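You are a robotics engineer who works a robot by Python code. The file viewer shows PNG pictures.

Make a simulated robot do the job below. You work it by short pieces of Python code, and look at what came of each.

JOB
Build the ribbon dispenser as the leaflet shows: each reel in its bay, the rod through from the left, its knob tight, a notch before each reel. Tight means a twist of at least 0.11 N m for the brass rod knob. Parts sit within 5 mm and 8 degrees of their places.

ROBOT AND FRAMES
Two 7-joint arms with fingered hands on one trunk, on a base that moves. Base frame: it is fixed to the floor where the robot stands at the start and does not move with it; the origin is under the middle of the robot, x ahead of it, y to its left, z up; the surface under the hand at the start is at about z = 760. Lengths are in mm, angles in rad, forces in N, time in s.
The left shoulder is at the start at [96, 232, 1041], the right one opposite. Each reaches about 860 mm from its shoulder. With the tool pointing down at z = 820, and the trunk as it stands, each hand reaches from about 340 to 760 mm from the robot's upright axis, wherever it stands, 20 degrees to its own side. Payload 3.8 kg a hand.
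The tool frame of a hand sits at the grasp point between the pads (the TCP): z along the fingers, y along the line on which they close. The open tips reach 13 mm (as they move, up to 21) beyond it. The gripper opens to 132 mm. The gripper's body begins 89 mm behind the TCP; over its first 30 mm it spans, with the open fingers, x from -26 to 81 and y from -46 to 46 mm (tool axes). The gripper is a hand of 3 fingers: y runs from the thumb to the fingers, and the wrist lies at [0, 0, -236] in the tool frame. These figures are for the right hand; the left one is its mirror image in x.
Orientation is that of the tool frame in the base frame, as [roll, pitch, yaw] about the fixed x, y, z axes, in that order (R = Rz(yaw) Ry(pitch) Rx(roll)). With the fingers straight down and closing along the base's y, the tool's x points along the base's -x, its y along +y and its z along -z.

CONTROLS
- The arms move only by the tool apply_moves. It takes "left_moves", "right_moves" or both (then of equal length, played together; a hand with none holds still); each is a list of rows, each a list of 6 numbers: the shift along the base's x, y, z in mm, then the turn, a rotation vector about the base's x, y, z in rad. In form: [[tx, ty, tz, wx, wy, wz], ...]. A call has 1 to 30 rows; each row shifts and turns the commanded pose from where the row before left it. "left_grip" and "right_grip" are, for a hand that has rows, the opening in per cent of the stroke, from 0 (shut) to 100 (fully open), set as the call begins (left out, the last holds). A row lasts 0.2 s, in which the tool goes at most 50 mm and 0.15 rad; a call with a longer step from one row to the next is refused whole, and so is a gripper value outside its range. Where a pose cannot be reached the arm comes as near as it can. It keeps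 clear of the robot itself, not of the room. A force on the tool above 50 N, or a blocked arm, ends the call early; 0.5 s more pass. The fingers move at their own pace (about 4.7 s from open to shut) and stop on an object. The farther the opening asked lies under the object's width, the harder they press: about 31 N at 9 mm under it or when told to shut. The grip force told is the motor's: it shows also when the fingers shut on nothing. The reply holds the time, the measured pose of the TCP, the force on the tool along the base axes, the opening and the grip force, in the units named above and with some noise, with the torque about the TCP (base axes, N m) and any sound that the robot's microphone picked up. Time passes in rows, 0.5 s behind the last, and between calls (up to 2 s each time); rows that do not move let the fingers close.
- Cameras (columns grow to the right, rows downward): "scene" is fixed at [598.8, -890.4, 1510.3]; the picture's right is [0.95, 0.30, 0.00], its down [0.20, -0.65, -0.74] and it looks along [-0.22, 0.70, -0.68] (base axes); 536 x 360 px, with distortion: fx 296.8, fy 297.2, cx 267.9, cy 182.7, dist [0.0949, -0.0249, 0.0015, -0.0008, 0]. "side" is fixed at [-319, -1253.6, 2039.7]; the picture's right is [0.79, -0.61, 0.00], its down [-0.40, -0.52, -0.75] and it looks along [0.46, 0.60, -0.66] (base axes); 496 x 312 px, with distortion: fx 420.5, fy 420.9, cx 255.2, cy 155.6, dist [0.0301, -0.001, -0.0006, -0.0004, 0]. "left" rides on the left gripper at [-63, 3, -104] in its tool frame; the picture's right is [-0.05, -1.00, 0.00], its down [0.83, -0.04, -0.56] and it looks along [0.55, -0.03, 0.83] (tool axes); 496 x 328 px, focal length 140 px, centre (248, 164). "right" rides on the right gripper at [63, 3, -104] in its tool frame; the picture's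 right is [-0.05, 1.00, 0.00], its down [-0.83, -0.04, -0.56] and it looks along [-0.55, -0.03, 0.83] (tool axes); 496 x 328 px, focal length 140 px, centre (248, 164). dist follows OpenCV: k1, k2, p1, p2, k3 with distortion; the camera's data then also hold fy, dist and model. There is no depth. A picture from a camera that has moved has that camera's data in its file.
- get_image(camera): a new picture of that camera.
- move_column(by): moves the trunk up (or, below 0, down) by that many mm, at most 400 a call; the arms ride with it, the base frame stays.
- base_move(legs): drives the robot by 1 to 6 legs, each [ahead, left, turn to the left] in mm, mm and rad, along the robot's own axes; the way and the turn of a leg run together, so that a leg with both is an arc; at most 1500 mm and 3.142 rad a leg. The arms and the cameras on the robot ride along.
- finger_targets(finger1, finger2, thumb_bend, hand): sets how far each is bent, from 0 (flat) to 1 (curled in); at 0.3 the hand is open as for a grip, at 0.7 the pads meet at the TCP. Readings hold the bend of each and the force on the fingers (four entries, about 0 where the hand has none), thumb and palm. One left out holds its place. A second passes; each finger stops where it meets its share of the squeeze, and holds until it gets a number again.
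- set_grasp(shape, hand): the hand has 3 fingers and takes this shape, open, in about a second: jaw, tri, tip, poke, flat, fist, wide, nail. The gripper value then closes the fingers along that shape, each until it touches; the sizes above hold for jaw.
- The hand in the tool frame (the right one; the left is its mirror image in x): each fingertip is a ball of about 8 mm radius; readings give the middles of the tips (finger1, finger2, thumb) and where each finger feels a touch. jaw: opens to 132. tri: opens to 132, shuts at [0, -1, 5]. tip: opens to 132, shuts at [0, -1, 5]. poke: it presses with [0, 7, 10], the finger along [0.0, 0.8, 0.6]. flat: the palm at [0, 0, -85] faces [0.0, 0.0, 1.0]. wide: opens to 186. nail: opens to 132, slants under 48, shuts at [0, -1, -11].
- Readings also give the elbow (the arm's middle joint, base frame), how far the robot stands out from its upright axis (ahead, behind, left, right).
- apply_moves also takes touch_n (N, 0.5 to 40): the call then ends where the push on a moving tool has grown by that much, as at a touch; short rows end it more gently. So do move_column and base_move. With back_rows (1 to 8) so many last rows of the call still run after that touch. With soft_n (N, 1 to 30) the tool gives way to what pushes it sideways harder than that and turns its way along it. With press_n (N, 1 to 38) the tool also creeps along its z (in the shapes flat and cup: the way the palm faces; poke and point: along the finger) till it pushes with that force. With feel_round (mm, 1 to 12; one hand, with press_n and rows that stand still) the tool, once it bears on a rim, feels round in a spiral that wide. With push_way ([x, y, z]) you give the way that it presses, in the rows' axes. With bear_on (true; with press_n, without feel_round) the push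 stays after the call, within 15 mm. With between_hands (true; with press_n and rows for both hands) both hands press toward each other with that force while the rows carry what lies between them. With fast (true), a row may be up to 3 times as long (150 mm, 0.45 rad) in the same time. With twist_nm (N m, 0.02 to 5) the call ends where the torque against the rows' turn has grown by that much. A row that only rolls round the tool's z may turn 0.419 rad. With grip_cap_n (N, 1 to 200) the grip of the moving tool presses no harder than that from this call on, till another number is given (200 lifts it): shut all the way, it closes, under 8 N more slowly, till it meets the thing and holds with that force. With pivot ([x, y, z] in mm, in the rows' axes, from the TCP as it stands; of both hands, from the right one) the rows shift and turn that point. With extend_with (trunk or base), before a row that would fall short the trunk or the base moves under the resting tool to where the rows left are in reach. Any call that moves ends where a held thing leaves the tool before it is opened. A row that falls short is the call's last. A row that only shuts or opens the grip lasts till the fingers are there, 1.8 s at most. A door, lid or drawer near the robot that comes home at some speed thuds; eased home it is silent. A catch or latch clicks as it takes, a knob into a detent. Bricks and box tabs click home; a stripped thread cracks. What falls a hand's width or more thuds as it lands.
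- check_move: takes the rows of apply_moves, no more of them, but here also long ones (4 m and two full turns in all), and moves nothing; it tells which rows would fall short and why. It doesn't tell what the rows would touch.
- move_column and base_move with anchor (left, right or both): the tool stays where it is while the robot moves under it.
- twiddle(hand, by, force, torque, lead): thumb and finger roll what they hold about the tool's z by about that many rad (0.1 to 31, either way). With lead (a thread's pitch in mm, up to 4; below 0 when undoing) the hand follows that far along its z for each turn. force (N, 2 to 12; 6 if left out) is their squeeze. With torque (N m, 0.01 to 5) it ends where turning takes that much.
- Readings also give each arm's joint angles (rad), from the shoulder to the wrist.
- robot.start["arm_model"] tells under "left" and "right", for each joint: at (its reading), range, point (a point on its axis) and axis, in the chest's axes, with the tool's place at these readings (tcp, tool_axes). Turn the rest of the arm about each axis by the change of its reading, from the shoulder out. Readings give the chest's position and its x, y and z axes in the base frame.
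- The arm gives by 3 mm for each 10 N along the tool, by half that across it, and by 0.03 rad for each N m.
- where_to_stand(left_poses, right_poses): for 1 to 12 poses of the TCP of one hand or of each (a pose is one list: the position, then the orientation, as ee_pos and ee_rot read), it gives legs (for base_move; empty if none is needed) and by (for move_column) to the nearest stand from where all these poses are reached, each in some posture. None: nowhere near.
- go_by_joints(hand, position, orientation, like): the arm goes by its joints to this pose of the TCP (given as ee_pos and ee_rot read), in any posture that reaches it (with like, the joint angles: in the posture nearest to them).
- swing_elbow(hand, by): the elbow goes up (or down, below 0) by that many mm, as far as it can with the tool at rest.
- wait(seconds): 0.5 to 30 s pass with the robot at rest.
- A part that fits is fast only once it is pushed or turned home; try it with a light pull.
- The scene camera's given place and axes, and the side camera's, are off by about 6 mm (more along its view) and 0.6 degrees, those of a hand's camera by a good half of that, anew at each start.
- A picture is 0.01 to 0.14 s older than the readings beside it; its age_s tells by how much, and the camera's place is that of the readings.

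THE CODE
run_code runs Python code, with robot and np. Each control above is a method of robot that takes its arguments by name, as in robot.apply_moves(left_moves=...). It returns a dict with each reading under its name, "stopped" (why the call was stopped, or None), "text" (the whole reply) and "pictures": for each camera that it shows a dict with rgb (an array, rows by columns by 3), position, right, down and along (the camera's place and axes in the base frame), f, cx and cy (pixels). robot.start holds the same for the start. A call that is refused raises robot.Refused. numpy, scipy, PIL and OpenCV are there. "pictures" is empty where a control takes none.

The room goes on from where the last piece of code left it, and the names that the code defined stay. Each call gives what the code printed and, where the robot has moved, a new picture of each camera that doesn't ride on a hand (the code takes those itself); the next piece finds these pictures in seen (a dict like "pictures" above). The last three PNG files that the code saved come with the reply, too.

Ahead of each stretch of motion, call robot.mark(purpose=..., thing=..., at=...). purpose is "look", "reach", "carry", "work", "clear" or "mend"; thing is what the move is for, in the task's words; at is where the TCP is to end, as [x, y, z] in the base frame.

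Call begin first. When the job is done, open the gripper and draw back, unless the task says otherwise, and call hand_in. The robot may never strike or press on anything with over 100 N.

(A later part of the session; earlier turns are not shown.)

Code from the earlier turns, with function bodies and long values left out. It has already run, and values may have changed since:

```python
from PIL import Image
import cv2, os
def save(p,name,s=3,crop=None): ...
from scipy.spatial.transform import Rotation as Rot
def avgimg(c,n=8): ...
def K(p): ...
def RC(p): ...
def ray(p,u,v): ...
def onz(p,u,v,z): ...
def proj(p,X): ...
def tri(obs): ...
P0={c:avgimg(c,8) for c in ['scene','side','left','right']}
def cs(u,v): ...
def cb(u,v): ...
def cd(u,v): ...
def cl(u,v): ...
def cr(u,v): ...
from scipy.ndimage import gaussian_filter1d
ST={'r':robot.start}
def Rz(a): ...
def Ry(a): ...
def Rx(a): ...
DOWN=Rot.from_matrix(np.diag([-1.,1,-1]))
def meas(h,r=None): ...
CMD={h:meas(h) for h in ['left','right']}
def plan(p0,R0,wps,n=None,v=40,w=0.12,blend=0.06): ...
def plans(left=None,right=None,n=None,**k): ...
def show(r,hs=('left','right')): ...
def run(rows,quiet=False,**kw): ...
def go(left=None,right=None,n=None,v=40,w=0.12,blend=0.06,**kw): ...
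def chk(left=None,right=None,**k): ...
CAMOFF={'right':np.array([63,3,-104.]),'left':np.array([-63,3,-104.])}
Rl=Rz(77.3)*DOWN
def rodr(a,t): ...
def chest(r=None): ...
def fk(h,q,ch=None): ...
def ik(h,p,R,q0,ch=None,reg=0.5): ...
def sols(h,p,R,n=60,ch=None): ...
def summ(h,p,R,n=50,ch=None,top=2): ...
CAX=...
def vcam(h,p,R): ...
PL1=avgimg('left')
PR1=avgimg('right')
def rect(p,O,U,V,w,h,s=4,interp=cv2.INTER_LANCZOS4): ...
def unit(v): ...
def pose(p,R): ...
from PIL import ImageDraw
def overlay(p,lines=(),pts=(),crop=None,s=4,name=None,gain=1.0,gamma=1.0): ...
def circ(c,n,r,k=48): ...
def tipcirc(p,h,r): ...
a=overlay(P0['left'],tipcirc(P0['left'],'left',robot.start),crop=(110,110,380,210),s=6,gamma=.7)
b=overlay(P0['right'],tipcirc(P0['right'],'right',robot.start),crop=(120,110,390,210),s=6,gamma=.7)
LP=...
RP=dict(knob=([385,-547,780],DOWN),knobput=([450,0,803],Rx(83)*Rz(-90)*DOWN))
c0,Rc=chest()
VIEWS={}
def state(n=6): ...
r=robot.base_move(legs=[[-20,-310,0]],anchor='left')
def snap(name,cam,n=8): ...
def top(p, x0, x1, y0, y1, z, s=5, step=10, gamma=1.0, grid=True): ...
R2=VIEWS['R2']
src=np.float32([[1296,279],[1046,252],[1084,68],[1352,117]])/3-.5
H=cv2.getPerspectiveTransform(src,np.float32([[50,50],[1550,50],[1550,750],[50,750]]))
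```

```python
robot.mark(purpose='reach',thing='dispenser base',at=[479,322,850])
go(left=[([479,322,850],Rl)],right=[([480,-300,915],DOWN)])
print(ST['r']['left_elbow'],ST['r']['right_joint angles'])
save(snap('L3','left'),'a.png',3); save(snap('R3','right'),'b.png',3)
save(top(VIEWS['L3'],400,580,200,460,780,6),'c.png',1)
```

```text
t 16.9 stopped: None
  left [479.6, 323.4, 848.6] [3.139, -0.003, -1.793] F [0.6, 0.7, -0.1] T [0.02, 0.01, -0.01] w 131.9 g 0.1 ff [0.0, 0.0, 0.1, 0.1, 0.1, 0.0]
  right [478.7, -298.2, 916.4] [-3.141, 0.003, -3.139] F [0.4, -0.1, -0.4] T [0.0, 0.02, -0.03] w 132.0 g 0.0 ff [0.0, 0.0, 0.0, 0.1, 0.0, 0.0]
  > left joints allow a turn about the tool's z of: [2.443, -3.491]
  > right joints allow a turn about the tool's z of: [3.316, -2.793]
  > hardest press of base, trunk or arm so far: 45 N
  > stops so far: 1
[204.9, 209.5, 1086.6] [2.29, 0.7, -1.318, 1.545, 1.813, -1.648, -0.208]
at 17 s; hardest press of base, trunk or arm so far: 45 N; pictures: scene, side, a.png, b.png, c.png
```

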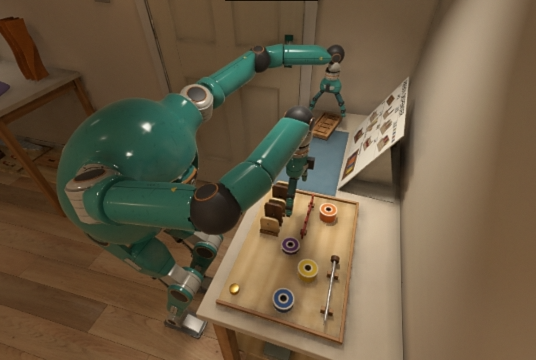

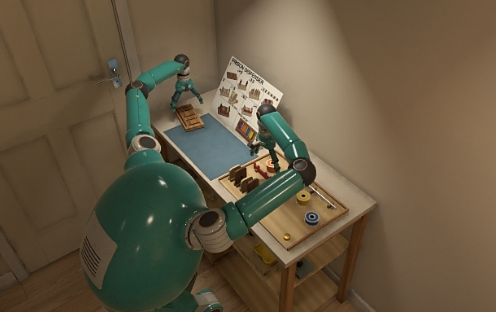

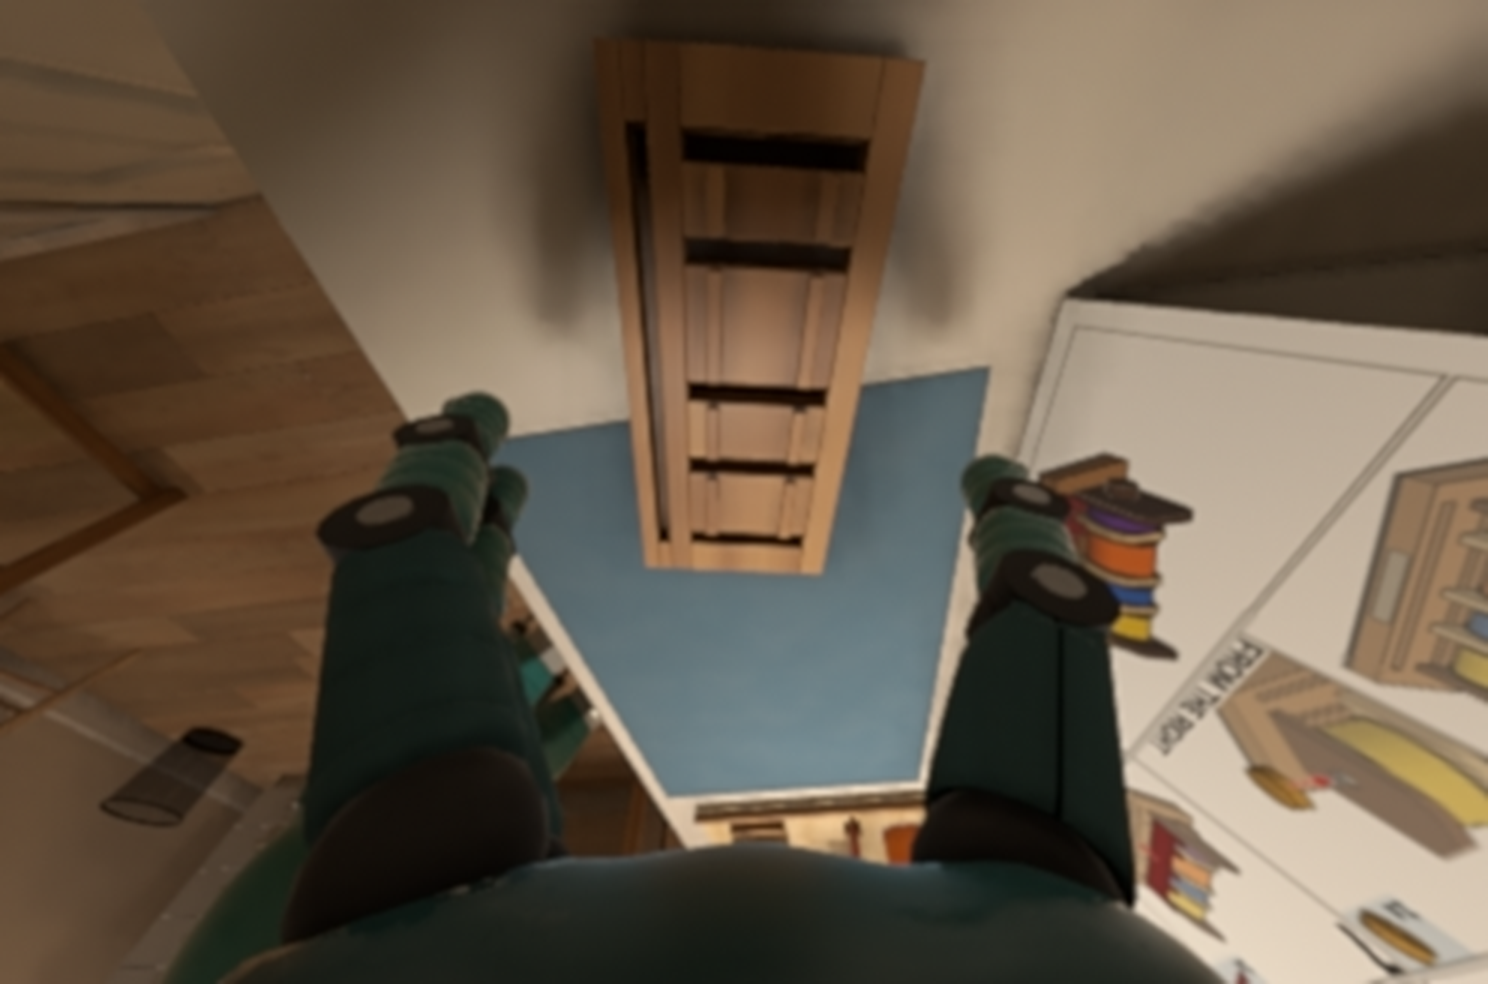

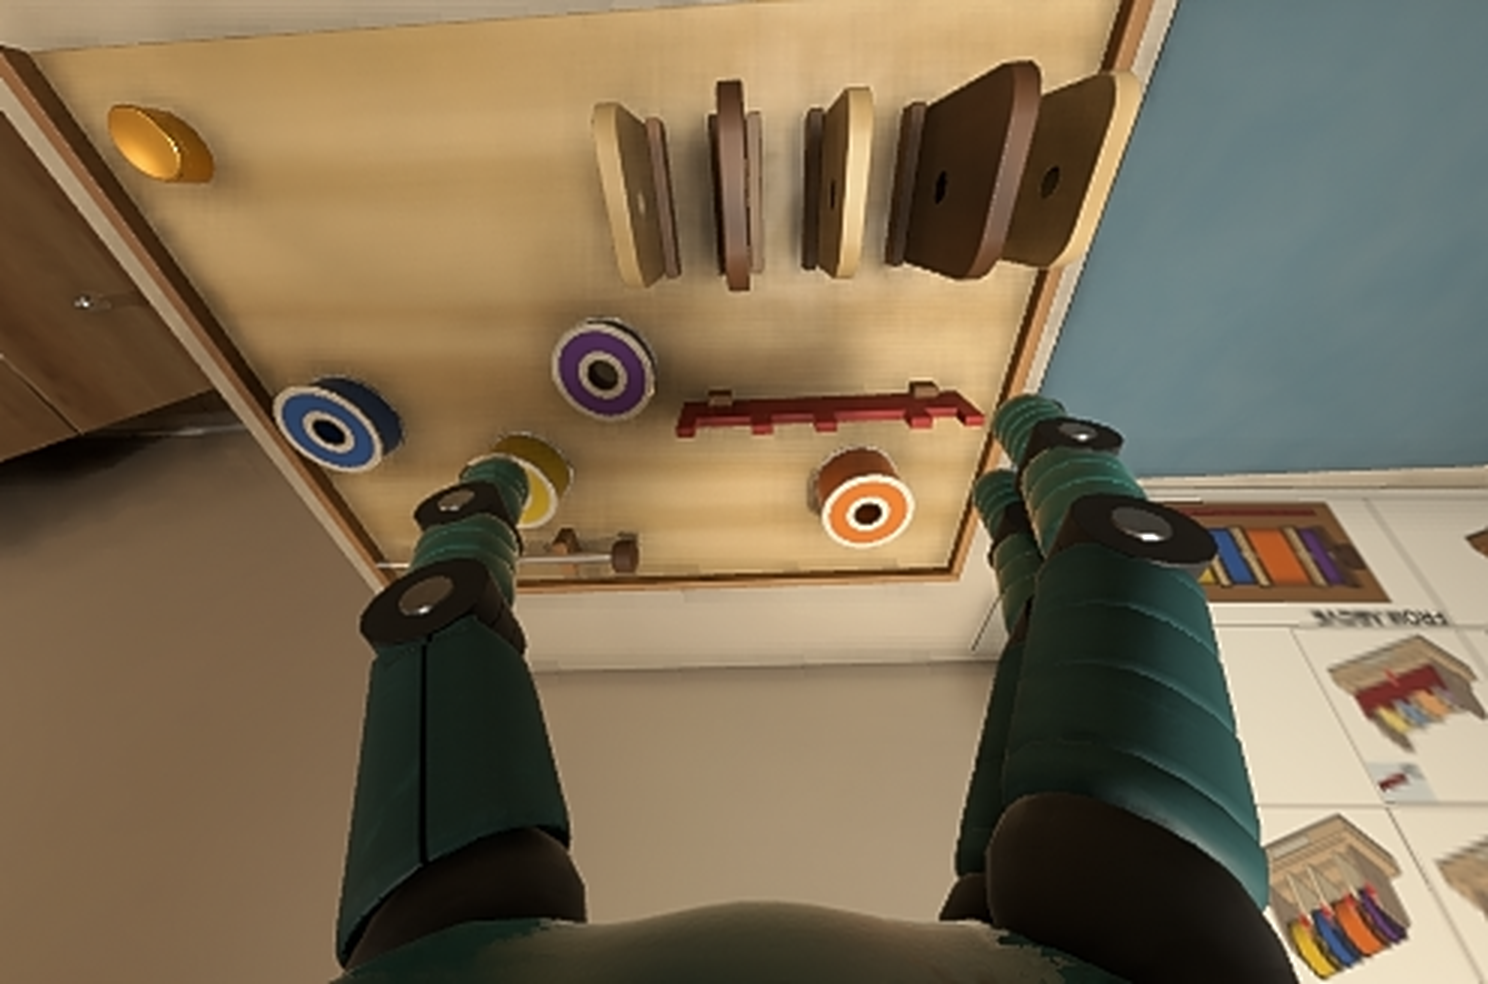

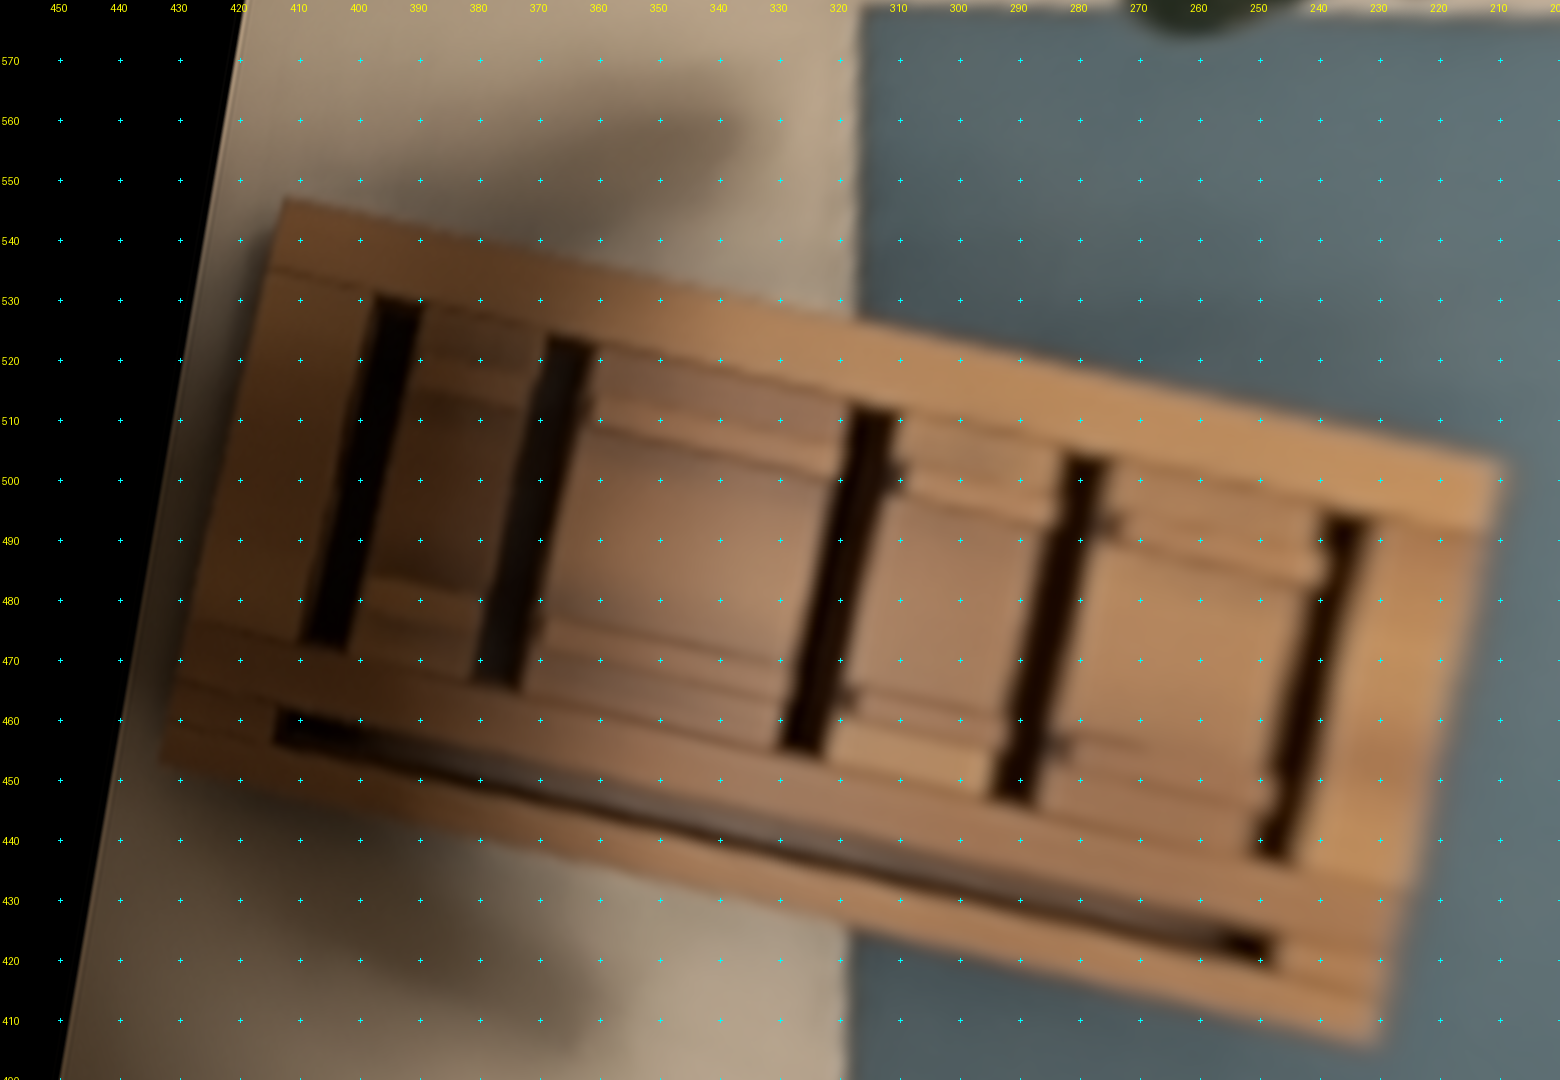

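```python
from scipy.ndimage import map_coordinates
PAR={};PRI={}
def addp(n,v,sig): PAR[n]=np.array(v,float); PRI[n]=(np.array(v,float),np.ones(len(v))*np.array(sig,float))
for c in ['left','right']: addp('cam_'+c,[0]*6,[2.5]*3+[0.005]*3)
for c in ['scene','side']: addp('cam_'+c,[0]*6,[6,6,12]+[0.01]*3)
addp('pp',[-0.5,-0.5],0.3)
def cal(name,P_=None):
    P_=P_ or PAR; p=VIEWS[name]; c=P_['cam_'+p['cam']]
    if '_R' not in p: p['_R']=Rot.from_matrix(RC(p).T).as_matrix()
    R=p['_R']; pos=np.array(p['position'])+R@c[:3]; R=R@Rot.from_rotvec(c[3:]).as_matrix()
    if 'v_'+name in P_:
        d=P_['v_'+name]; pos=pos+d[:3]; R=Rot.from_rotvec(d[3:]).as_matrix()@R
    q=dict(p); q.update(position=pos,right=R[:,0],down=R[:,1],along=R[:,2],cx=p['cx']+P_['pp'][0],cy=p['cy']+P_['pp'][1]); return q
def handmask(name):
    p=VIEWS[name]
    if '_m' in p: return p['_m']
    m=np.zeros(p['rgb'].shape[:2],np.uint8); h=p['cam']
    if h in('left','right'):
        r=p.get('r',robot.start); vc=vcam(h,[0,0,0],Rot.identity()); du=4 if h=='right' else 0
        for f in r[h+'_fingertips']:
            f=np.array(f); sg=np.sign(f[1]); k=f+[0,3*sg,-32]; b=np.array([f[0],38*sg,-88])
            for A,B,r0,r1 in [(f,k,10,14),(k,b,14,17)]:
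                for s in np.linspace(0,1,12):
                    X=A+(B-A)*s; cv2.fillPoly(m,[(proj(vc,circ(X,X-vc['position'],r0+(r1-r0)*s,16))+[du,0]).clip(-3000,3000).astype(np.int32)],1)
        m[276:]=1; m=cv2.dilate(m,np.ones((5,5),np.uint8))
    p['_m']=m; return m
def seg(a,b,n=8,m=0.08): return np.array(a,float)+np.linspace(m,1-m,n)[:,None]*(np.array(b,float)-np.array(a,float))
def xf(X,c):
    a=np.radians(c[3]); return X@np.array([[np.cos(a),np.sin(a),0],[-np.sin(a),np.cos(a),0],[0,0,1]])+c[:3]
def rectE(x0,x1,y0,y1,z=0,nx=8,ny=8,mx=.08,my=.08): return [seg([x0,y0,z],[x1,y0,z],nx,mx),seg([x0,y1,z],[x1,y1,z],nx,mx),seg([x0,y0,z],[x0,y1,z],ny,my),seg([x1,y0,z],[x1,y1,z],ny,my)]
MOD={}
addp('mat',[460,103,761,0],[20,20,3,3]);addp('matd',[130,208],20)
MOD['mat']=lambda P_:[xf(e,P_['mat']) for e in rectE(-P_['matd'][0],P_['matd'][0],-P_['matd'][1],P_['matd'][1],0,20,30,.03,.03)]
addp('based',[48.5,104],5); addp('slots',[80.5,51,-0.5,-36.5,-80.5],3); addp('slotd',[7,29.5,4.1,-37.5,3,85],2)
def base_out(P_): return rectE(-P_['based'][0],P_['based'][0],-P_['based'][1],P_['based'][1],0,10,16)
def base_slots(P_):
    xc,hl,hw,cx_,chw,chl=P_['slotd']; E=[]
    for y in P_['slots']:
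        E+=[seg([xc-10,y+s*hw,0],[xc+10,y+s*hw,0],4,0) for s in(-1,1)]+[seg([xc+s*hl,y-1,0],[xc+s*hl,y+1,0],2,0) for s in(-1,1)]
    return E+rectE(cx_-chw,cx_+chw,-chl,chl,0,2,12,.4,.05)
addp('baseA',[477.5,321,780,-12.8],[10,10,6,3])
MOD['baseA']=lambda P_:[xf(e,P_['baseA']) for e in base_out(P_)+base_slots(P_)]
addp('reeld',[6.2,10.5,23.3,26.5],3)
for n_,v in dict(orange=[583,-222,803],purple=[490,-378,782],yellow=[556,-449,796],blue=[518,-545,788]).items():
    addp(n_,v,15); MOD[n_]=(lambda n_:lambda P_:[circ(P_[n_],[0,0,1],P_['reeld'][i],k) for i,k in((0,10),(2,24))])(n_)
OBS={}
def find(view,mod,rad=3,thr=6):
    p=cal(view); m=handmask(view); H,W=m.shape; E=MOD[mod](PAR); out=[];k=0
    ss=np.arange(-rad,rad+.01,.1)
    for e in E:
        uv=proj(p,e); t=np.gradient(uv,axis=0); t/=np.linalg.norm(t,axis=1)[:,None]+1e-9; nn=np.c_[-t[:,1],t[:,0]]
        dep=(e-p['position'])@p['along']
        for i in range(len(e)):
            u,v=uv[i]
            if dep[i]>20 and 4<u<W-5 and 4<v<H-5 and not m[int(v),int(u)]:
                Q=uv[i]+ss[:,None]*nn[i]
                pr=np.stack([np.mean([map_coordinates(p['rgb'][...,c],[Q[:,1]+o*t[i,1],Q[:,0]+o*t[i,0]],order=1,mode='nearest') for o in(-.7,0,.7)],0) for c in range(3)],1)
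                g=np.linalg.norm(gaussian_filter1d(pr,5,axis=0,order=1,mode='nearest'),axis=1)*10
                j=np.argmax(g*np.exp(-.5*(ss/(rad*.9))**2))
                while 0<j<len(g)-1 and max(g[j-1],g[j+1])>g[j]: j+=1 if g[j+1]>g[j-1] else -1
                if g[j]>thr and 3<j<len(g)-4: out.append((k+i,*Q[j],*nn[i]))
        k+=len(e)
    if out: OBS[(view,mod)]=np.array(out)
    else: OBS.pop((view,mod),None)
    if VIEWS[view]['cam'] in('left','right') and 'v_'+view not in PAR: addp('v_'+view,[0]*6,[.3]*3+[.0012]*3)
    return len(out)
PTS=[]
def solve(free=None,keys=None,verbose=True):
    keys=[k for k in (keys or OBS) if k in OBS]; free=free or list(PAR); sz=np.cumsum([0]+[len(PAR[k]) for k in free]); sc=np.concatenate([PRI[k][1] for k in free]); x0=np.concatenate([PAR[k] for k in free]); pr=np.concatenate([PRI[k][0] for k in free])
    def un(x):
        P_=dict(PAR); P_.update({k:x[sz[i]:sz[i+1]] for i,k in enumerate(free)}); return P_
    def res(x):
        P_=un(x); cs_={v:cal(v,P_) for v in {k[0] for k in keys}|{q[0] for q in PTS}}; ms={m:np.concatenate(MOD[m](P_)) for m in {k[1] for k in keys}}
        return [((proj(cs_[v],ms[m][OBS[v,m][:,0].astype(int)])-OBS[v,m][:,1:3])*OBS[v,m][:,3:5]).sum(1) for v,m in keys]+[(proj(cs_[v],f(P_))[0]-uv) for v,f,uv in PTS]
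    x=x0.copy()
    for it in range(6):
        r=np.concatenate(res(x))
        if it%3==0: J=np.stack([(np.concatenate(res(x+np.eye(len(x))[i]*sc[i]*1e-3))-r)/1e-3 for i in range(len(x))],1)
        w=1/(1+(r/(2.0 if it<2 else 0.6))**2)/0.5**2
        A=J.T@(J*w[:,None])+np.eye(len(x)); x=x-sc*np.linalg.solve(A,J.T@(w*r)+(x-pr)/sc)
    PAR.update(un(x)); sd=np.sqrt(np.diag(np.linalg.inv(A)))*sc
    if verbose:
        print(' '.join('%s/%s:%d:%.2f'%(k[0],k[1],len(r_),np.median(abs(r_))) for k,r_ in zip(keys,res(x))))
        for i,k in enumerate(free):
            if not k.startswith('v_') or verbose>1: print(k,PAR[k].round(4 if k[:3]=='cam' else 2).tolist(),'+-',sd[sz[i]:sz[i+1]].round(3 if k[:3]=='cam' else 2).tolist())
g3=lambda u,v:np.array([u,v])/3-.5
for n_,o in dict(orange=[('S0',cb(864,275)[1:]),('D0',cd(902,985)[1:]),('R0',g3(845,570)),('R3',g3(868,513))],purple=[('S0',cb(598,520)[1:]),('L0',g3(1255,161)),('R0',g3(705,500)),('R3',g3(603,373))],yellow=[('S0',cb(720,685)[1:]),('L0',g3(1463,37)),('R0',g3(648,559))],blue=[('S0',cb(549,898)[1:]),('R0',g3(554,527)),('R3',g3(329,431))]).items():
    for v,uv in o: PTS.append((v,(lambda n_:lambda P_:P_[n_])(n_),np.array(uv)))
mc=lambda sx,sy:lambda P_:xf(np.array([[sx*P_['matd'][0],sy*P_['matd'][1],0]]),P_['mat'])
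PTS+=[('S0',mc(-1,-1),np.array(cs(42,897)[1:])),('L0',mc(-1,-1),g3(855,354)),('R0',mc(-1,-1),g3(987,317)),('S0',mc(-1,1),np.array(cs(262,440)[1:])),('L0',mc(-1,1),g3(407,325)),('D0',mc(-1,1),np.array(cd(30,738)[1:])),('S0',mc(1,-1),np.array(cs(602,1005)[1:])),('R0',mc(1,-1),g3(930,547)),('D0',mc(1,-1),np.array(cd(788,930)[1:])),('S0',mc(1,1),np.array(cs(712,503)[1:])),('L1',mc(1,1),g3(943,216)),('L1',mc(-1,1),g3(514,376)),('L3',mc(1,1),g3(989,367))]
for v in ['L1','L2','L3']: find(v,'baseA',3)
solve(verbose=False)
for it in range(2):
    for v in ['L0','L1','L2','L3','R0','R2','R3','S0']: find(v,'mat',3)
    for v in ['L0','L1','L2','L3']: find(v,'baseA',2)
    for v in ['L0','R0','R2','R3','S0']:
        for m in ['orange','purple','yellow','blue']: find(v,m,1.5)
    solve(verbose=2*it)
```

```text
L1/baseA:129:0.16 L2/baseA:120:0.17 L3/baseA:137:0.18 L0/mat:62:0.10 L1/mat:84:0.17 L2/mat:84:0.18 L3/mat:80:0.73 R0/mat:70:0.13 R2/mat:14:0.15 R3/mat:22:0.11 S0/mat:100:0.11 L0/baseA:115:0.30 L0/purple:36:0.23 L0/yellow:22:0.19 L0/blue:6:0.11 R0/orange:34:0.24 R0/purple:36:0.15 R0/yellow:28:0.30 R0/blue:32:0.18 R2/orange:14:0.14 R3/orange:36:0.14 R3/purple:36:0.30 R3/yellow:4:0.12 R3/blue:36:0.20 S0/orange:34:0.16 S0/purple:36:0.19 S0/yellow:36:0.16 S0/blue:36:0.05
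cam_left [-1.0686, 2.9695, -0.0286, 0.0081, 0.0103, -0.0024] +- [0.919, 0.845, 0.837, 0.001, 0.002, 0.002]
cam_right [-1.5978, 0.0914, 2.3377, -0.0011, -0.0089, -0.0036] +- [1.247, 1.114, 0.717, 0.002, 0.001, 0.002]
cam_scene [-4.2139, -5.0814, -14.9455, -0.0002, -0.0101, 0.0157] +- [2.982, 2.333, 2.806, 0.002, 0.002, 0.003]
cam_side [0.9976, 0.1154, -5.871, -0.0028, 0.001, -0.0043] +- [5.629, 5.69, 9.187, 0.003, 0.003, 0.005]
pp [-0.11, -0.66] +- [0.18, 0.23]
mat [457.39, 93.66, 762.33, -0.28] +- [0.75, 0.71, 0.96, 0.1]
matd [132.08, 214.38] +- [0.27, 0.39]
based [49.11, 103.82] +- [0.15, 0.31]
slots [80.77, 51.21, -0.77, -36.45, -80.53] +- [0.25, 0.2, 0.19, 0.24, 0.32]
slotd [6.06, 29.8, 4.13, -37.87, 3.47, 85.37] +- [0.12, 0.12, 0.06, 0.15, 0.08, 0.29]
baseA [478.46, 320.6, 781.05, -12.32] +- [0.8, 0.7, 0.97, 0.11]
reeld [7.81, 10.5, 23.26, 26.5] +- [0.11, 3.0, 0.09, 3.0]
orange [576.2, -230.91, 809.84] +- [1.04, 1.13, 1.13]
purple [489.5, -381.02, 788.8] +- [1.14, 1.25, 1.1]
yellow [555.71, -450.95, 803.81] +- [1.26, 1.41, 1.12]
blue [513.16, -547.54, 795.69] +- [1.36, 1.53, 1.15]
v_L1 [-0.11, 0.59, 0.65, 0.0, 0.0, -0.0] +- [0.24, 0.23, 0.23, 0.0, 0.0, 0.0]
v_L2 [-0.33, -0.18, 0.06, -0.0, 0.0, 0.0] +- [0.24, 0.23, 0.23, 0.0, 0.0, 0.0]
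v_L3 [0.45, -0.33, -0.54, 0.0, -0.0, -0.0] +- [0.24, 0.24, 0.24, 0.0, 0.0, 0.0]
v_L0 [-0.03, -0.04, -0.14, -0.0, 0.0, 0.0] +- [0.3, 0.3, 0.28, 0.0, 0.0, 0.0]
v_R0 [0.24, -0.03, -0.01, 0.0, -0.0, -0.0] +- [0.29, 0.28, 0.28, 0.0, 0.0, 0.0]
v_R2 [-0.04, -0.07, -0.02, -0.0, 0.0, -0.0] +- [0.29, 0.28, 0.3, 0.0, 0.0, 0.0]
v_R3 [-0.16, 0.07, -0.03, -0.0, 0.0, 0.0] +- [0.28, 0.26, 0.28, 0.0, 0.0, 0.0]
at 17 s; hardest press of base, trunk or arm so far: 45 N; pictures: none, as the robot has not moved
```

```python
MOUNT={}
for h,vs in dict(left=['L0','L2','L3'],right=['R0','R2','R3']).items():
    A=[];B=[]
    for v in vs:
        p=VIEWS[v]; t,R=meas(h,p.get('r',robot.start)); A.append(R.inv().apply(p['position']-t)); B.append(R.inv().apply(RC(p)))
    print(np.array(A)); CAMOFF[h]=np.mean(A,0); CAX[h]=Rot.from_matrix(np.mean(B,0)).as_matrix(); print(CAX[h])
    v=vs[0]; VIEWS['T'+h]=dict(vcam(h,[0,0,0],Rot.identity()),rgb=np.mean([VIEWS[k]['rgb'] for k in (['L3','L0'] if h=='left' else ['R1','R2'])],0),cam=h,_m=np.zeros((328,496),np.uint8))
    addp('v_T'+h,[0]*6,[.15]*3+[.0003]*3)
    F=np.mean([VIEWS[k].get('r',robot.start)[h+'_fingertips'] for k in vs],0); print(F)
    def tipm(P_,F=F,h=h):
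        E=[]
        for f in F:
            n=unit(f-CAMOFF[h]); inn=np.array([0,-np.sign(f[1]),0]); a=unit(inn-n*(inn@n)); up=np.array([np.sign(CAMOFF[h][0]),0,0]); b=unit(up-n*(up@n)-a*(up@a)); t=np.radians(np.linspace(-10,95,10))[:,None]
            E.append(f+P_['tipr'][0]*(np.cos(t)*a+np.sin(t)*b))
        return E
    MOD['tip'+h]=tipm
addp('tipr',[8],1)
addp('stand0',[0,0,0],[6,6,.006])
STAND={k:'stand0' for k in ['L0','R0','L1','R1','S0','D0']}
_cal0=cal
def cal(name,P_=None):
    P_=P_ or PAR; q=_cal0(name,P_)
    if name in STAND:
        d=P_[STAND[name]]; R=rodr([0,0,1],d[2]); c=np.array([450,0,0.])
        q.update(position=R@(q['position']-c)+c+[d[0],d[1],0],right=R@q['right'],down=R@q['down'],along=R@q['along'])
    return q
def refit(pairs,rad=2,n=2,free=None,only=False,verbose=True):
    for it in range(n):
        for v,m in pairs: find(v,m,rad if it<n-1 else min(rad,1.5))
        solve(free=free,keys=pairs if only else None,verbose=verbose*(it==n-1))
find('Tleft','tipleft',4);find('Tright','tipright',4); solve(verbose=False)
refit(list(OBS),verbose=2)
save(np.vstack([overlay(cal('T'+h),MOD['tip'+h](PAR),crop=(115,110,385,210),s=6,gamma=.7) for h in ['left','right']]),'a.png',1)
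overlay(cal('L3'),MOD['mat'](PAR)+MOD['baseA'](PAR),crop=(130,0,380,280),s=5,name='b.png');
```

```text
[[ -63.402    3.66  -103.461]
 [ -62.96     2.75  -102.888]
 [ -62.508    4.007 -104.478]]
[[-0.052 -0.999  0.001]
 [ 0.831 -0.044 -0.555]
 [ 0.554 -0.028  0.832]]
[[-11.7  74.5   4.7]
 [ 12.1  74.3   4.2]
 [ -0.3 -74.3   4.3]]
[[  62.797    4.896 -102.002]
 [  62.595    4.257 -103.562]
 [  62.484    3.502 -102.49 ]]
[[-0.052  0.999 -0.   ]
 [-0.831 -0.044 -0.555]
 [-0.554 -0.029  0.832]]
[[ 12.5  74.    4.8]
 [-11.9  74.1   5.5]
 [  0.9 -74.    4. ]]
L1/baseA:129:0.12 L2/baseA:120:0.16 L3/baseA:137:0.17 L0/mat:60:0.09 L1/mat:82:0.10 L2/mat:82:0.09 L3/mat:84:0.11 R0/mat:67:0.10 R2/mat:14:0.14 R3/mat:22:0.17 S0/mat:99:0.11 L0/baseA:119:0.27 L0/purple:36:0.28 L0/yellow:22:0.19 L0/blue:6:0.01 R0/orange:35:0.22 R0/purple:36:0.14 R0/yellow:32:0.26 R0/blue:33:0.18 R2/orange:14:0.15 R3/orange:36:0.14 R3/purple:36:0.27 R3/yellow:4:0.06 R3/blue:36:0.19 S0/orange:36:0.17 S0/purple:36:0.20 S0/yellow:33:0.10 S0/blue:36:0.05 Tleft/tipleft:30:0.23 Tright/tipright:30:0.19
cam_left [-0.7061, -0.7244, -0.2191, 0.0014, 0.0075, -0.0024] +- [0.312, 0.374, 0.491, 0.001, 0.001, 0.001]
cam_right [-1.9703, -2.4564, 2.2959, -0.0003, -0.0092, 0.0003] +- [0.319, 0.4, 0.466, 0.002, 0.001, 0.001]
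cam_scene [-5.7395, -2.7394, -17.6438, 0.0011, -0.0104, 0.0179] +- [2.643, 2.154, 2.309, 0.002, 0.002, 0.003]
cam_side [0.9892, 0.3981, -6.7516, -0.0031, 0.0004, -0.0023] +- [5.625, 5.685, 9.123, 0.003, 0.003, 0.005]
pp [-0.34, -0.81] +- [0.16, 0.21]
mat [456.88, 95.34, 761.15, -0.47] +- [0.37, 0.29, 0.61, 0.06]
matd [132.3, 214.66] +- [0.18, 0.18]
based [48.64, 102.87] +- [0.12, 0.23]
slots [80.28, 51.18, -0.28, -35.71, -79.76] +- [0.21, 0.18, 0.18, 0.22, 0.29]
slotd [5.95, 29.49, 4.11, -37.49, 3.43, 84.85] +- [0.12, 0.1, 0.06, 0.13, 0.08, 0.24]
baseA [479.03, 322.35, 781.64, -12.37] +- [0.33, 0.35, 0.64, 0.08]
reeld [7.92, 10.5, 23.4, 26.5] +- [0.11, 3.0, 0.09, 3.0]
orange [575.32, -230.14, 807.24] +- [0.58, 0.37, 0.79]
purple [487.72, -380.65, 785.56] +- [0.57, 0.51, 0.75]
yellow [554.0, -450.94, 800.0] +- [0.67, 0.64, 0.75]
blue [510.77, -547.86, 792.28] +- [0.7, 0.79, 0.77]
v_L1 [-0.05, 0.33, 0.55, 0.0, 0.0, 0.0] +- [0.28, 0.27, 0.23, 0.0, 0.0, 0.0]
v_L2 [-0.33, -0.04, -0.04, 0.0, 0.0, 0.0] +- [0.25, 0.23, 0.23, 0.0, 0.0, 0.0]
v_L3 [0.43, -0.31, -0.6, -0.0, -0.0, -0.0] +- [0.25, 0.24, 0.23, 0.0, 0.0, 0.0]
v_L0 [-0.14, -0.14, 0.21, -0.0, 0.0, 0.0] +- [0.28, 0.28, 0.25, 0.0, 0.0, 0.0]
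v_R0 [0.2, -0.17, 0.02, -0.0, -0.0, -0.0] +- [0.29, 0.28, 0.28, 0.0, 0.0, 0.0]
v_R2 [0.0, 0.09, -0.01, 0.0, -0.0, -0.0] +- [0.28, 0.27, 0.29, 0.0, 0.0, 0.0]
v_R3 [-0.09, 0.27, -0.16, 0.0, 0.0, 0.0] +- [0.28, 0.27, 0.25, 0.0, 0.0, 0.0]
v_Tleft [-0.06, 0.05, 0.03, -0.0, -0.0, -0.0] +- [0.15, 0.15, 0.15, 0.0, 0.0, 0.0]
v_Tright [0.03, -0.05, -0.03, 0.0, 0.0, -0.0] +- [0.15, 0.15, 0.15, 0.0, 0.0, 0.0]
tipr [7.35] +- [0.26]
stand0 [-0.5, 1.31, -0.0] +- [0.43, 0.36, 0.0]
at 17 s; hardest press of base, trunk or arm so far: 45 N; pictures: a.png, b.png
```

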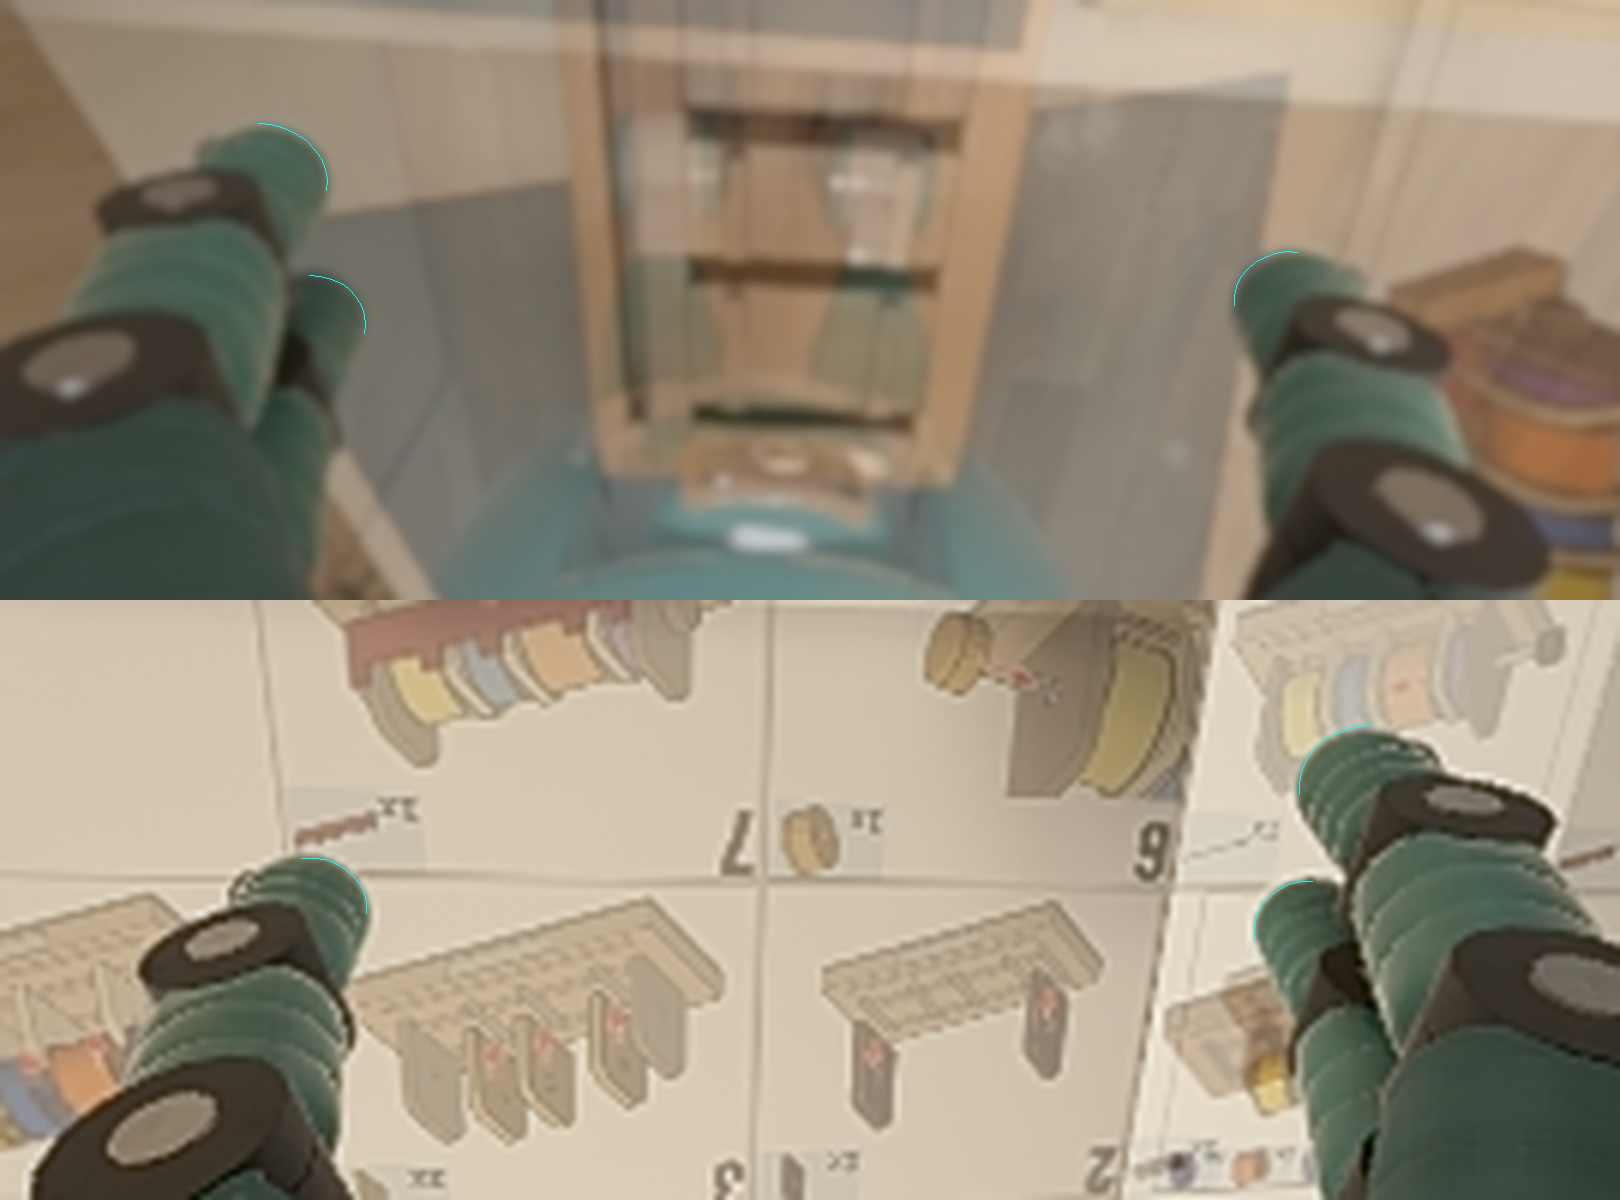

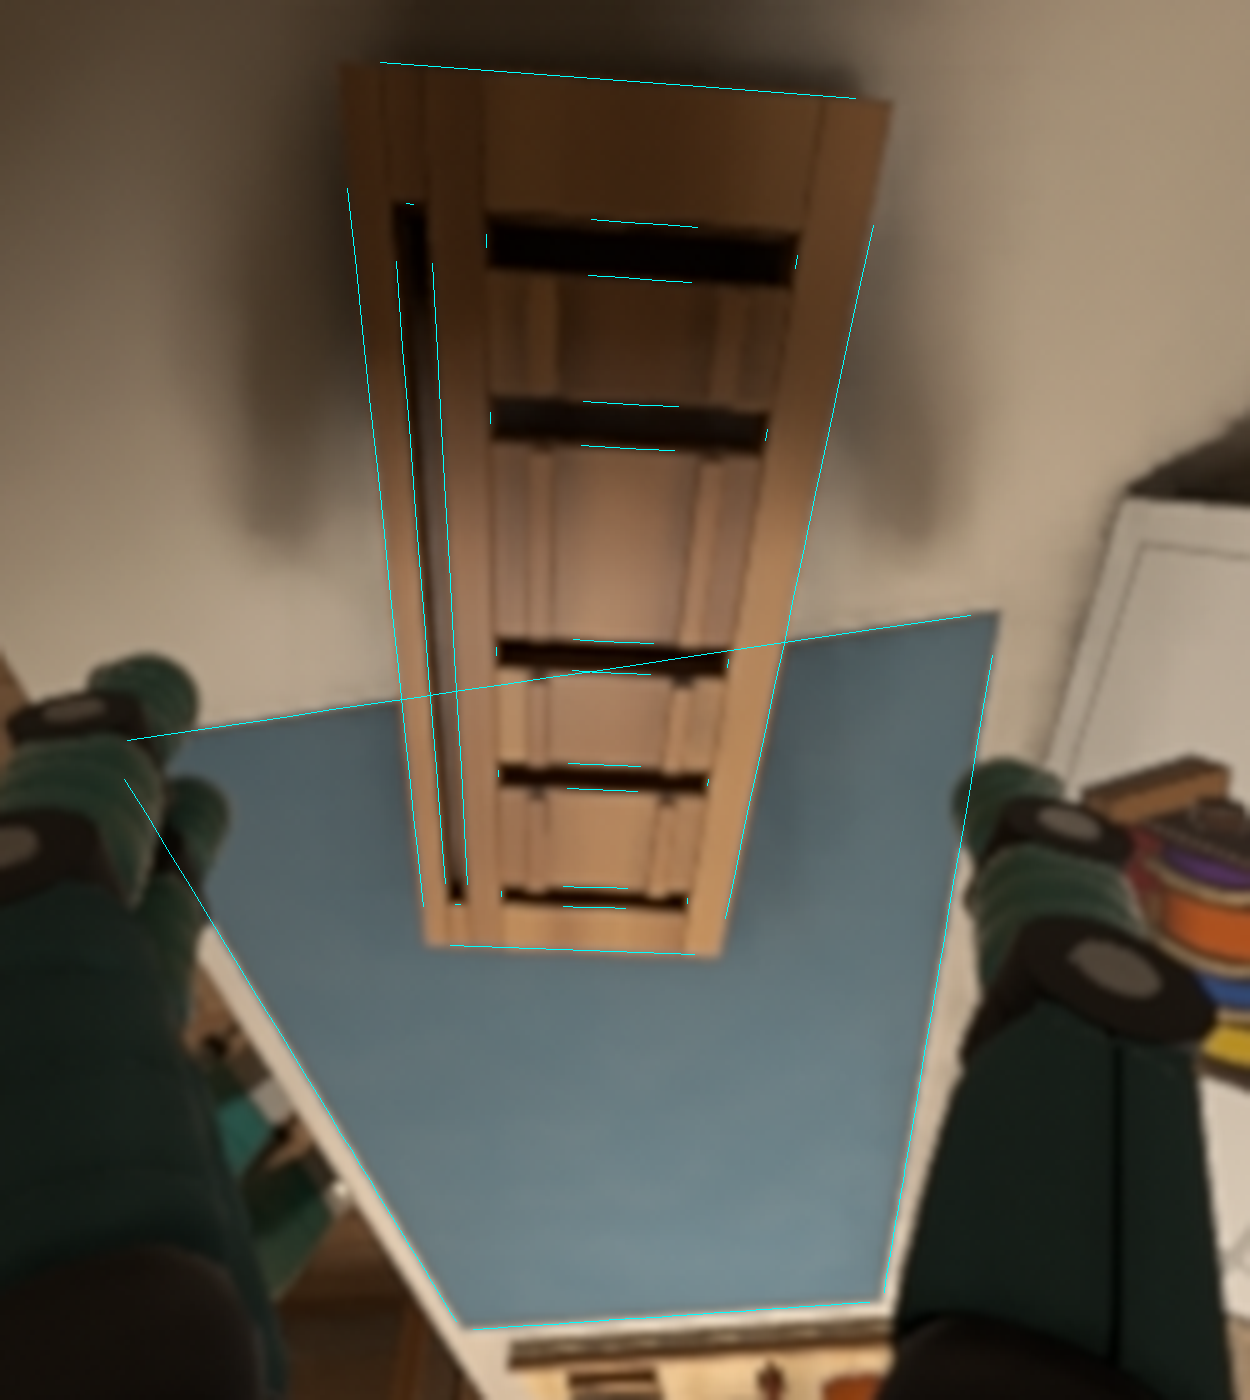

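```python
VIEWS['L1']['r']=dict(robot.start,left_ee_pos=[472.4,282.7,918.9],left_ee_rot=[3.141,-0.005,-1.962]);VIEWS['R1']['r']=dict(robot.start,right_ee_pos=[621.3,123.8,949.5],right_ee_rot=[3.14,0.731,-3.001])
VIEWS['L0']['r']=VIEWS['R0']['r']=robot.start
HV=['L0','L1','L2','L3','R0','R2','R3']
for v in HV: PRI['v_'+v]=(np.zeros(6),np.array([1.5]*3+[.003]*3))
solve(verbose=False)
for v in HV:
    p=VIEWS[v]; vc=vcam(p['cam'],*meas(p['cam'],p['r']))
    print(v,'tcp-cam',(vc['position']-p['position']).round(2),(Rot.from_matrix(RC(vc).T@RC(p)).as_rotvec()*1000).round(1),' BA',PAR['v_'+v][:3].round(2),(PAR['v_'+v][3:]*1000).round(1))
print(robot.check_move(left_moves=[[0]*6]).keys())
print(ST['r']['pictures'].keys())
for k,p in ST['r']['pictures'].items(): print(k,p['position'])
print(VIEWS['L3']['position'],robot.get_image(camera='left')['pictures']['left']['position'])
```

```text
L0 tcp-cam [-0.45 -0.19  0.15] [1.7 1.4 0.6]  BA [-0.03  0.17  0.42] [-2.5  2.1  0.6]
L1 tcp-cam [-0.95  0.18 -0.31] [-0.9 -1.7 -0.9]  BA [-0.67  0.41  0.9 ] [ 1.8 -0.4  0.3]
L2 tcp-cam [-0.67  0.27  0.72] [ 0.5 -1.1  0.3]  BA [-0.74 -0.3  -0.06] [1.  0.4 0.1]
L3 tcp-cam [ 0.62  0.32 -0.87] [ 0.3 -1.  -1. ]  BA [ 0.34 -0.45 -1.16] [-0.9 -0.3 -0. ]
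R0 tcp-cam [ 0.17 -0.68  0.68] [ 1.5 -0.6  0.7]  BA [ 0.98 -0.23 -0.19] [-0.7 -1.5 -2.6]
R2 tcp-cam [ 0.56  0.04 -0.67] [ 0.5 -0.8 -1.9]  BA [ 0.09  0.53 -0.22] [ 1.5 -0.7 -2.2]
R3 tcp-cam [-0.14  0.72  0.19] [-0.6  1.5  1. ]  BA [ 0.51  0.33 -0.36] [0.4 2.3 1.6]
dict_keys(['stopped', 'text', 'every row is in reach', 'left fingertips at the last pose, as now bent (base frame)', 'pictures'])
dict_keys([])
[489.8 385.5 952.9] [489.8 385.5 952.9]
at 17 s; hardest press of base, trunk or arm so far: 45 N; pictures: scene, side
```

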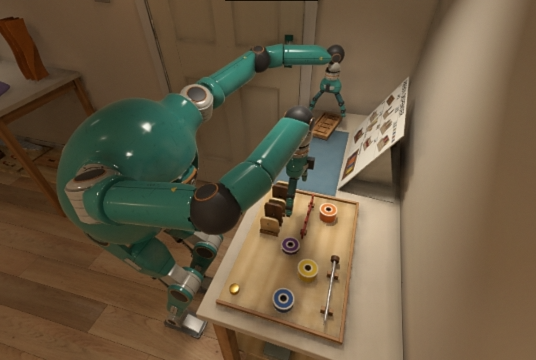

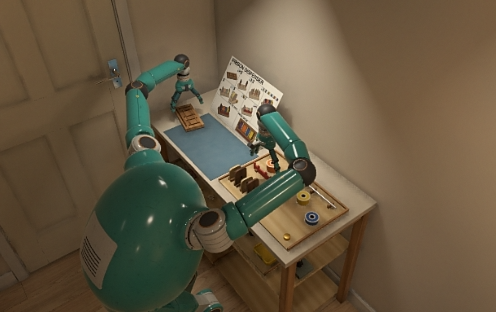

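```python
def snap(name,cam,n=8):
    p=avgimg(cam,n); p['cam']=cam; p['r']={k:v for k,v in ST['r'].items() if k!='pictures'}; VIEWS[name]=p
    if cam in CMD: vprior(name); p['cmd']=CMD[cam]
    return p
def vprior(v):
    p=VIEWS[v]; vc=vcam(p['cam'],*meas(p['cam'],p['r']))
    addp('v_'+v,0.5*np.r_[vc['position']-p['position'],Rot.from_matrix(RC(vc).T@RC(p)).as_rotvec()],[.5]*3+[.0015]*3)
for v in HV: vprior(v)
solve(verbose=False); print(PAR['baseA'],PAR['mat'])
Rl=Rz(77.6)*DOWN
robot.mark(purpose='reach',thing='dispenser base',at=[479,322,784])
r=go(left=[([478.6,321.5,784.5],Rl)],right=[([450,-500,915],DOWN)],left_grip=90)
if not r['stopped']:
    r=run({'left_moves':[[0]*6]*3},left_grip=62)
print(r['left_fingertips'],r['right_joint angles'],r['right_elbow'])
save(snap('L4','left'),'a.png',3); save(snap('R4','right'),'b.png',3)
```

```text
[479.06  322.554 781.672 -12.415] [456.809  95.52  761.37   -0.506]
t 18.8 stopped: None
  left [478.4, 322.8, 782.2] [3.138, -0.006, -1.784] F [1.1, 0.7, 0.1] T [-0.04, -0.02, -0.03] w 117.5 g 0.3 ff [0.0, 0.0, 0.0, 0.0, 0.0, 0.0]
  right [448.2, -500.1, 915.7] [3.141, -0.003, -3.137] F [0.0, -0.2, -0.7] T [0.0, 0.01, 0.0] w 132.0 g 0.0 ff [0.0, 0.0, 0.1, 0.0, 0.0, 0.0]
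  > left joints allow a turn about the tool's z of: [2.443, -3.491]
  > right joints allow a turn about the tool's z of: [3.491, -2.618]
  > hardest press of base, trunk or arm so far: 45 N
  > stops so far: 1
t 20.5 stopped: None
  left [477.8, 322.9, 781.8] [3.136, -0.005, -1.784] F [-1.6, 1.8, -0.1] T [0.01, 0.03, -0.06] w 86.2 g 20.3 ff [13.7, 13.8, 0.1, 0.0, 25.2, 0.0]
  > left_mean force: [-1.12, 0.75, -0.15]
  > left_touch: [[-12.1, 46.0, 4.8], [12.2, 46.0, 4.8], [-0.5, -50.4, 2.3]]
  > right_mean force: [0.17, -0.06, 0.02]
  > left joints allow a turn about the tool's z of: [2.443, -3.491]
  > hardest press of base, trunk or arm so far: 45 N
  > stops so far: 1
[[-12.3, 51.0, 5.2], [12.3, 51.1, 5.3], [-0.7, -55.3, 3.9]] [2.161, 1.309, -1.26, 1.976, 1.868, -1.66, -0.394] [311.0, -765.4, 1116.8]
at 20 s; hardest press of base, trunk or arm so far: 45 N; pictures: scene, side, a.png, b.png
```

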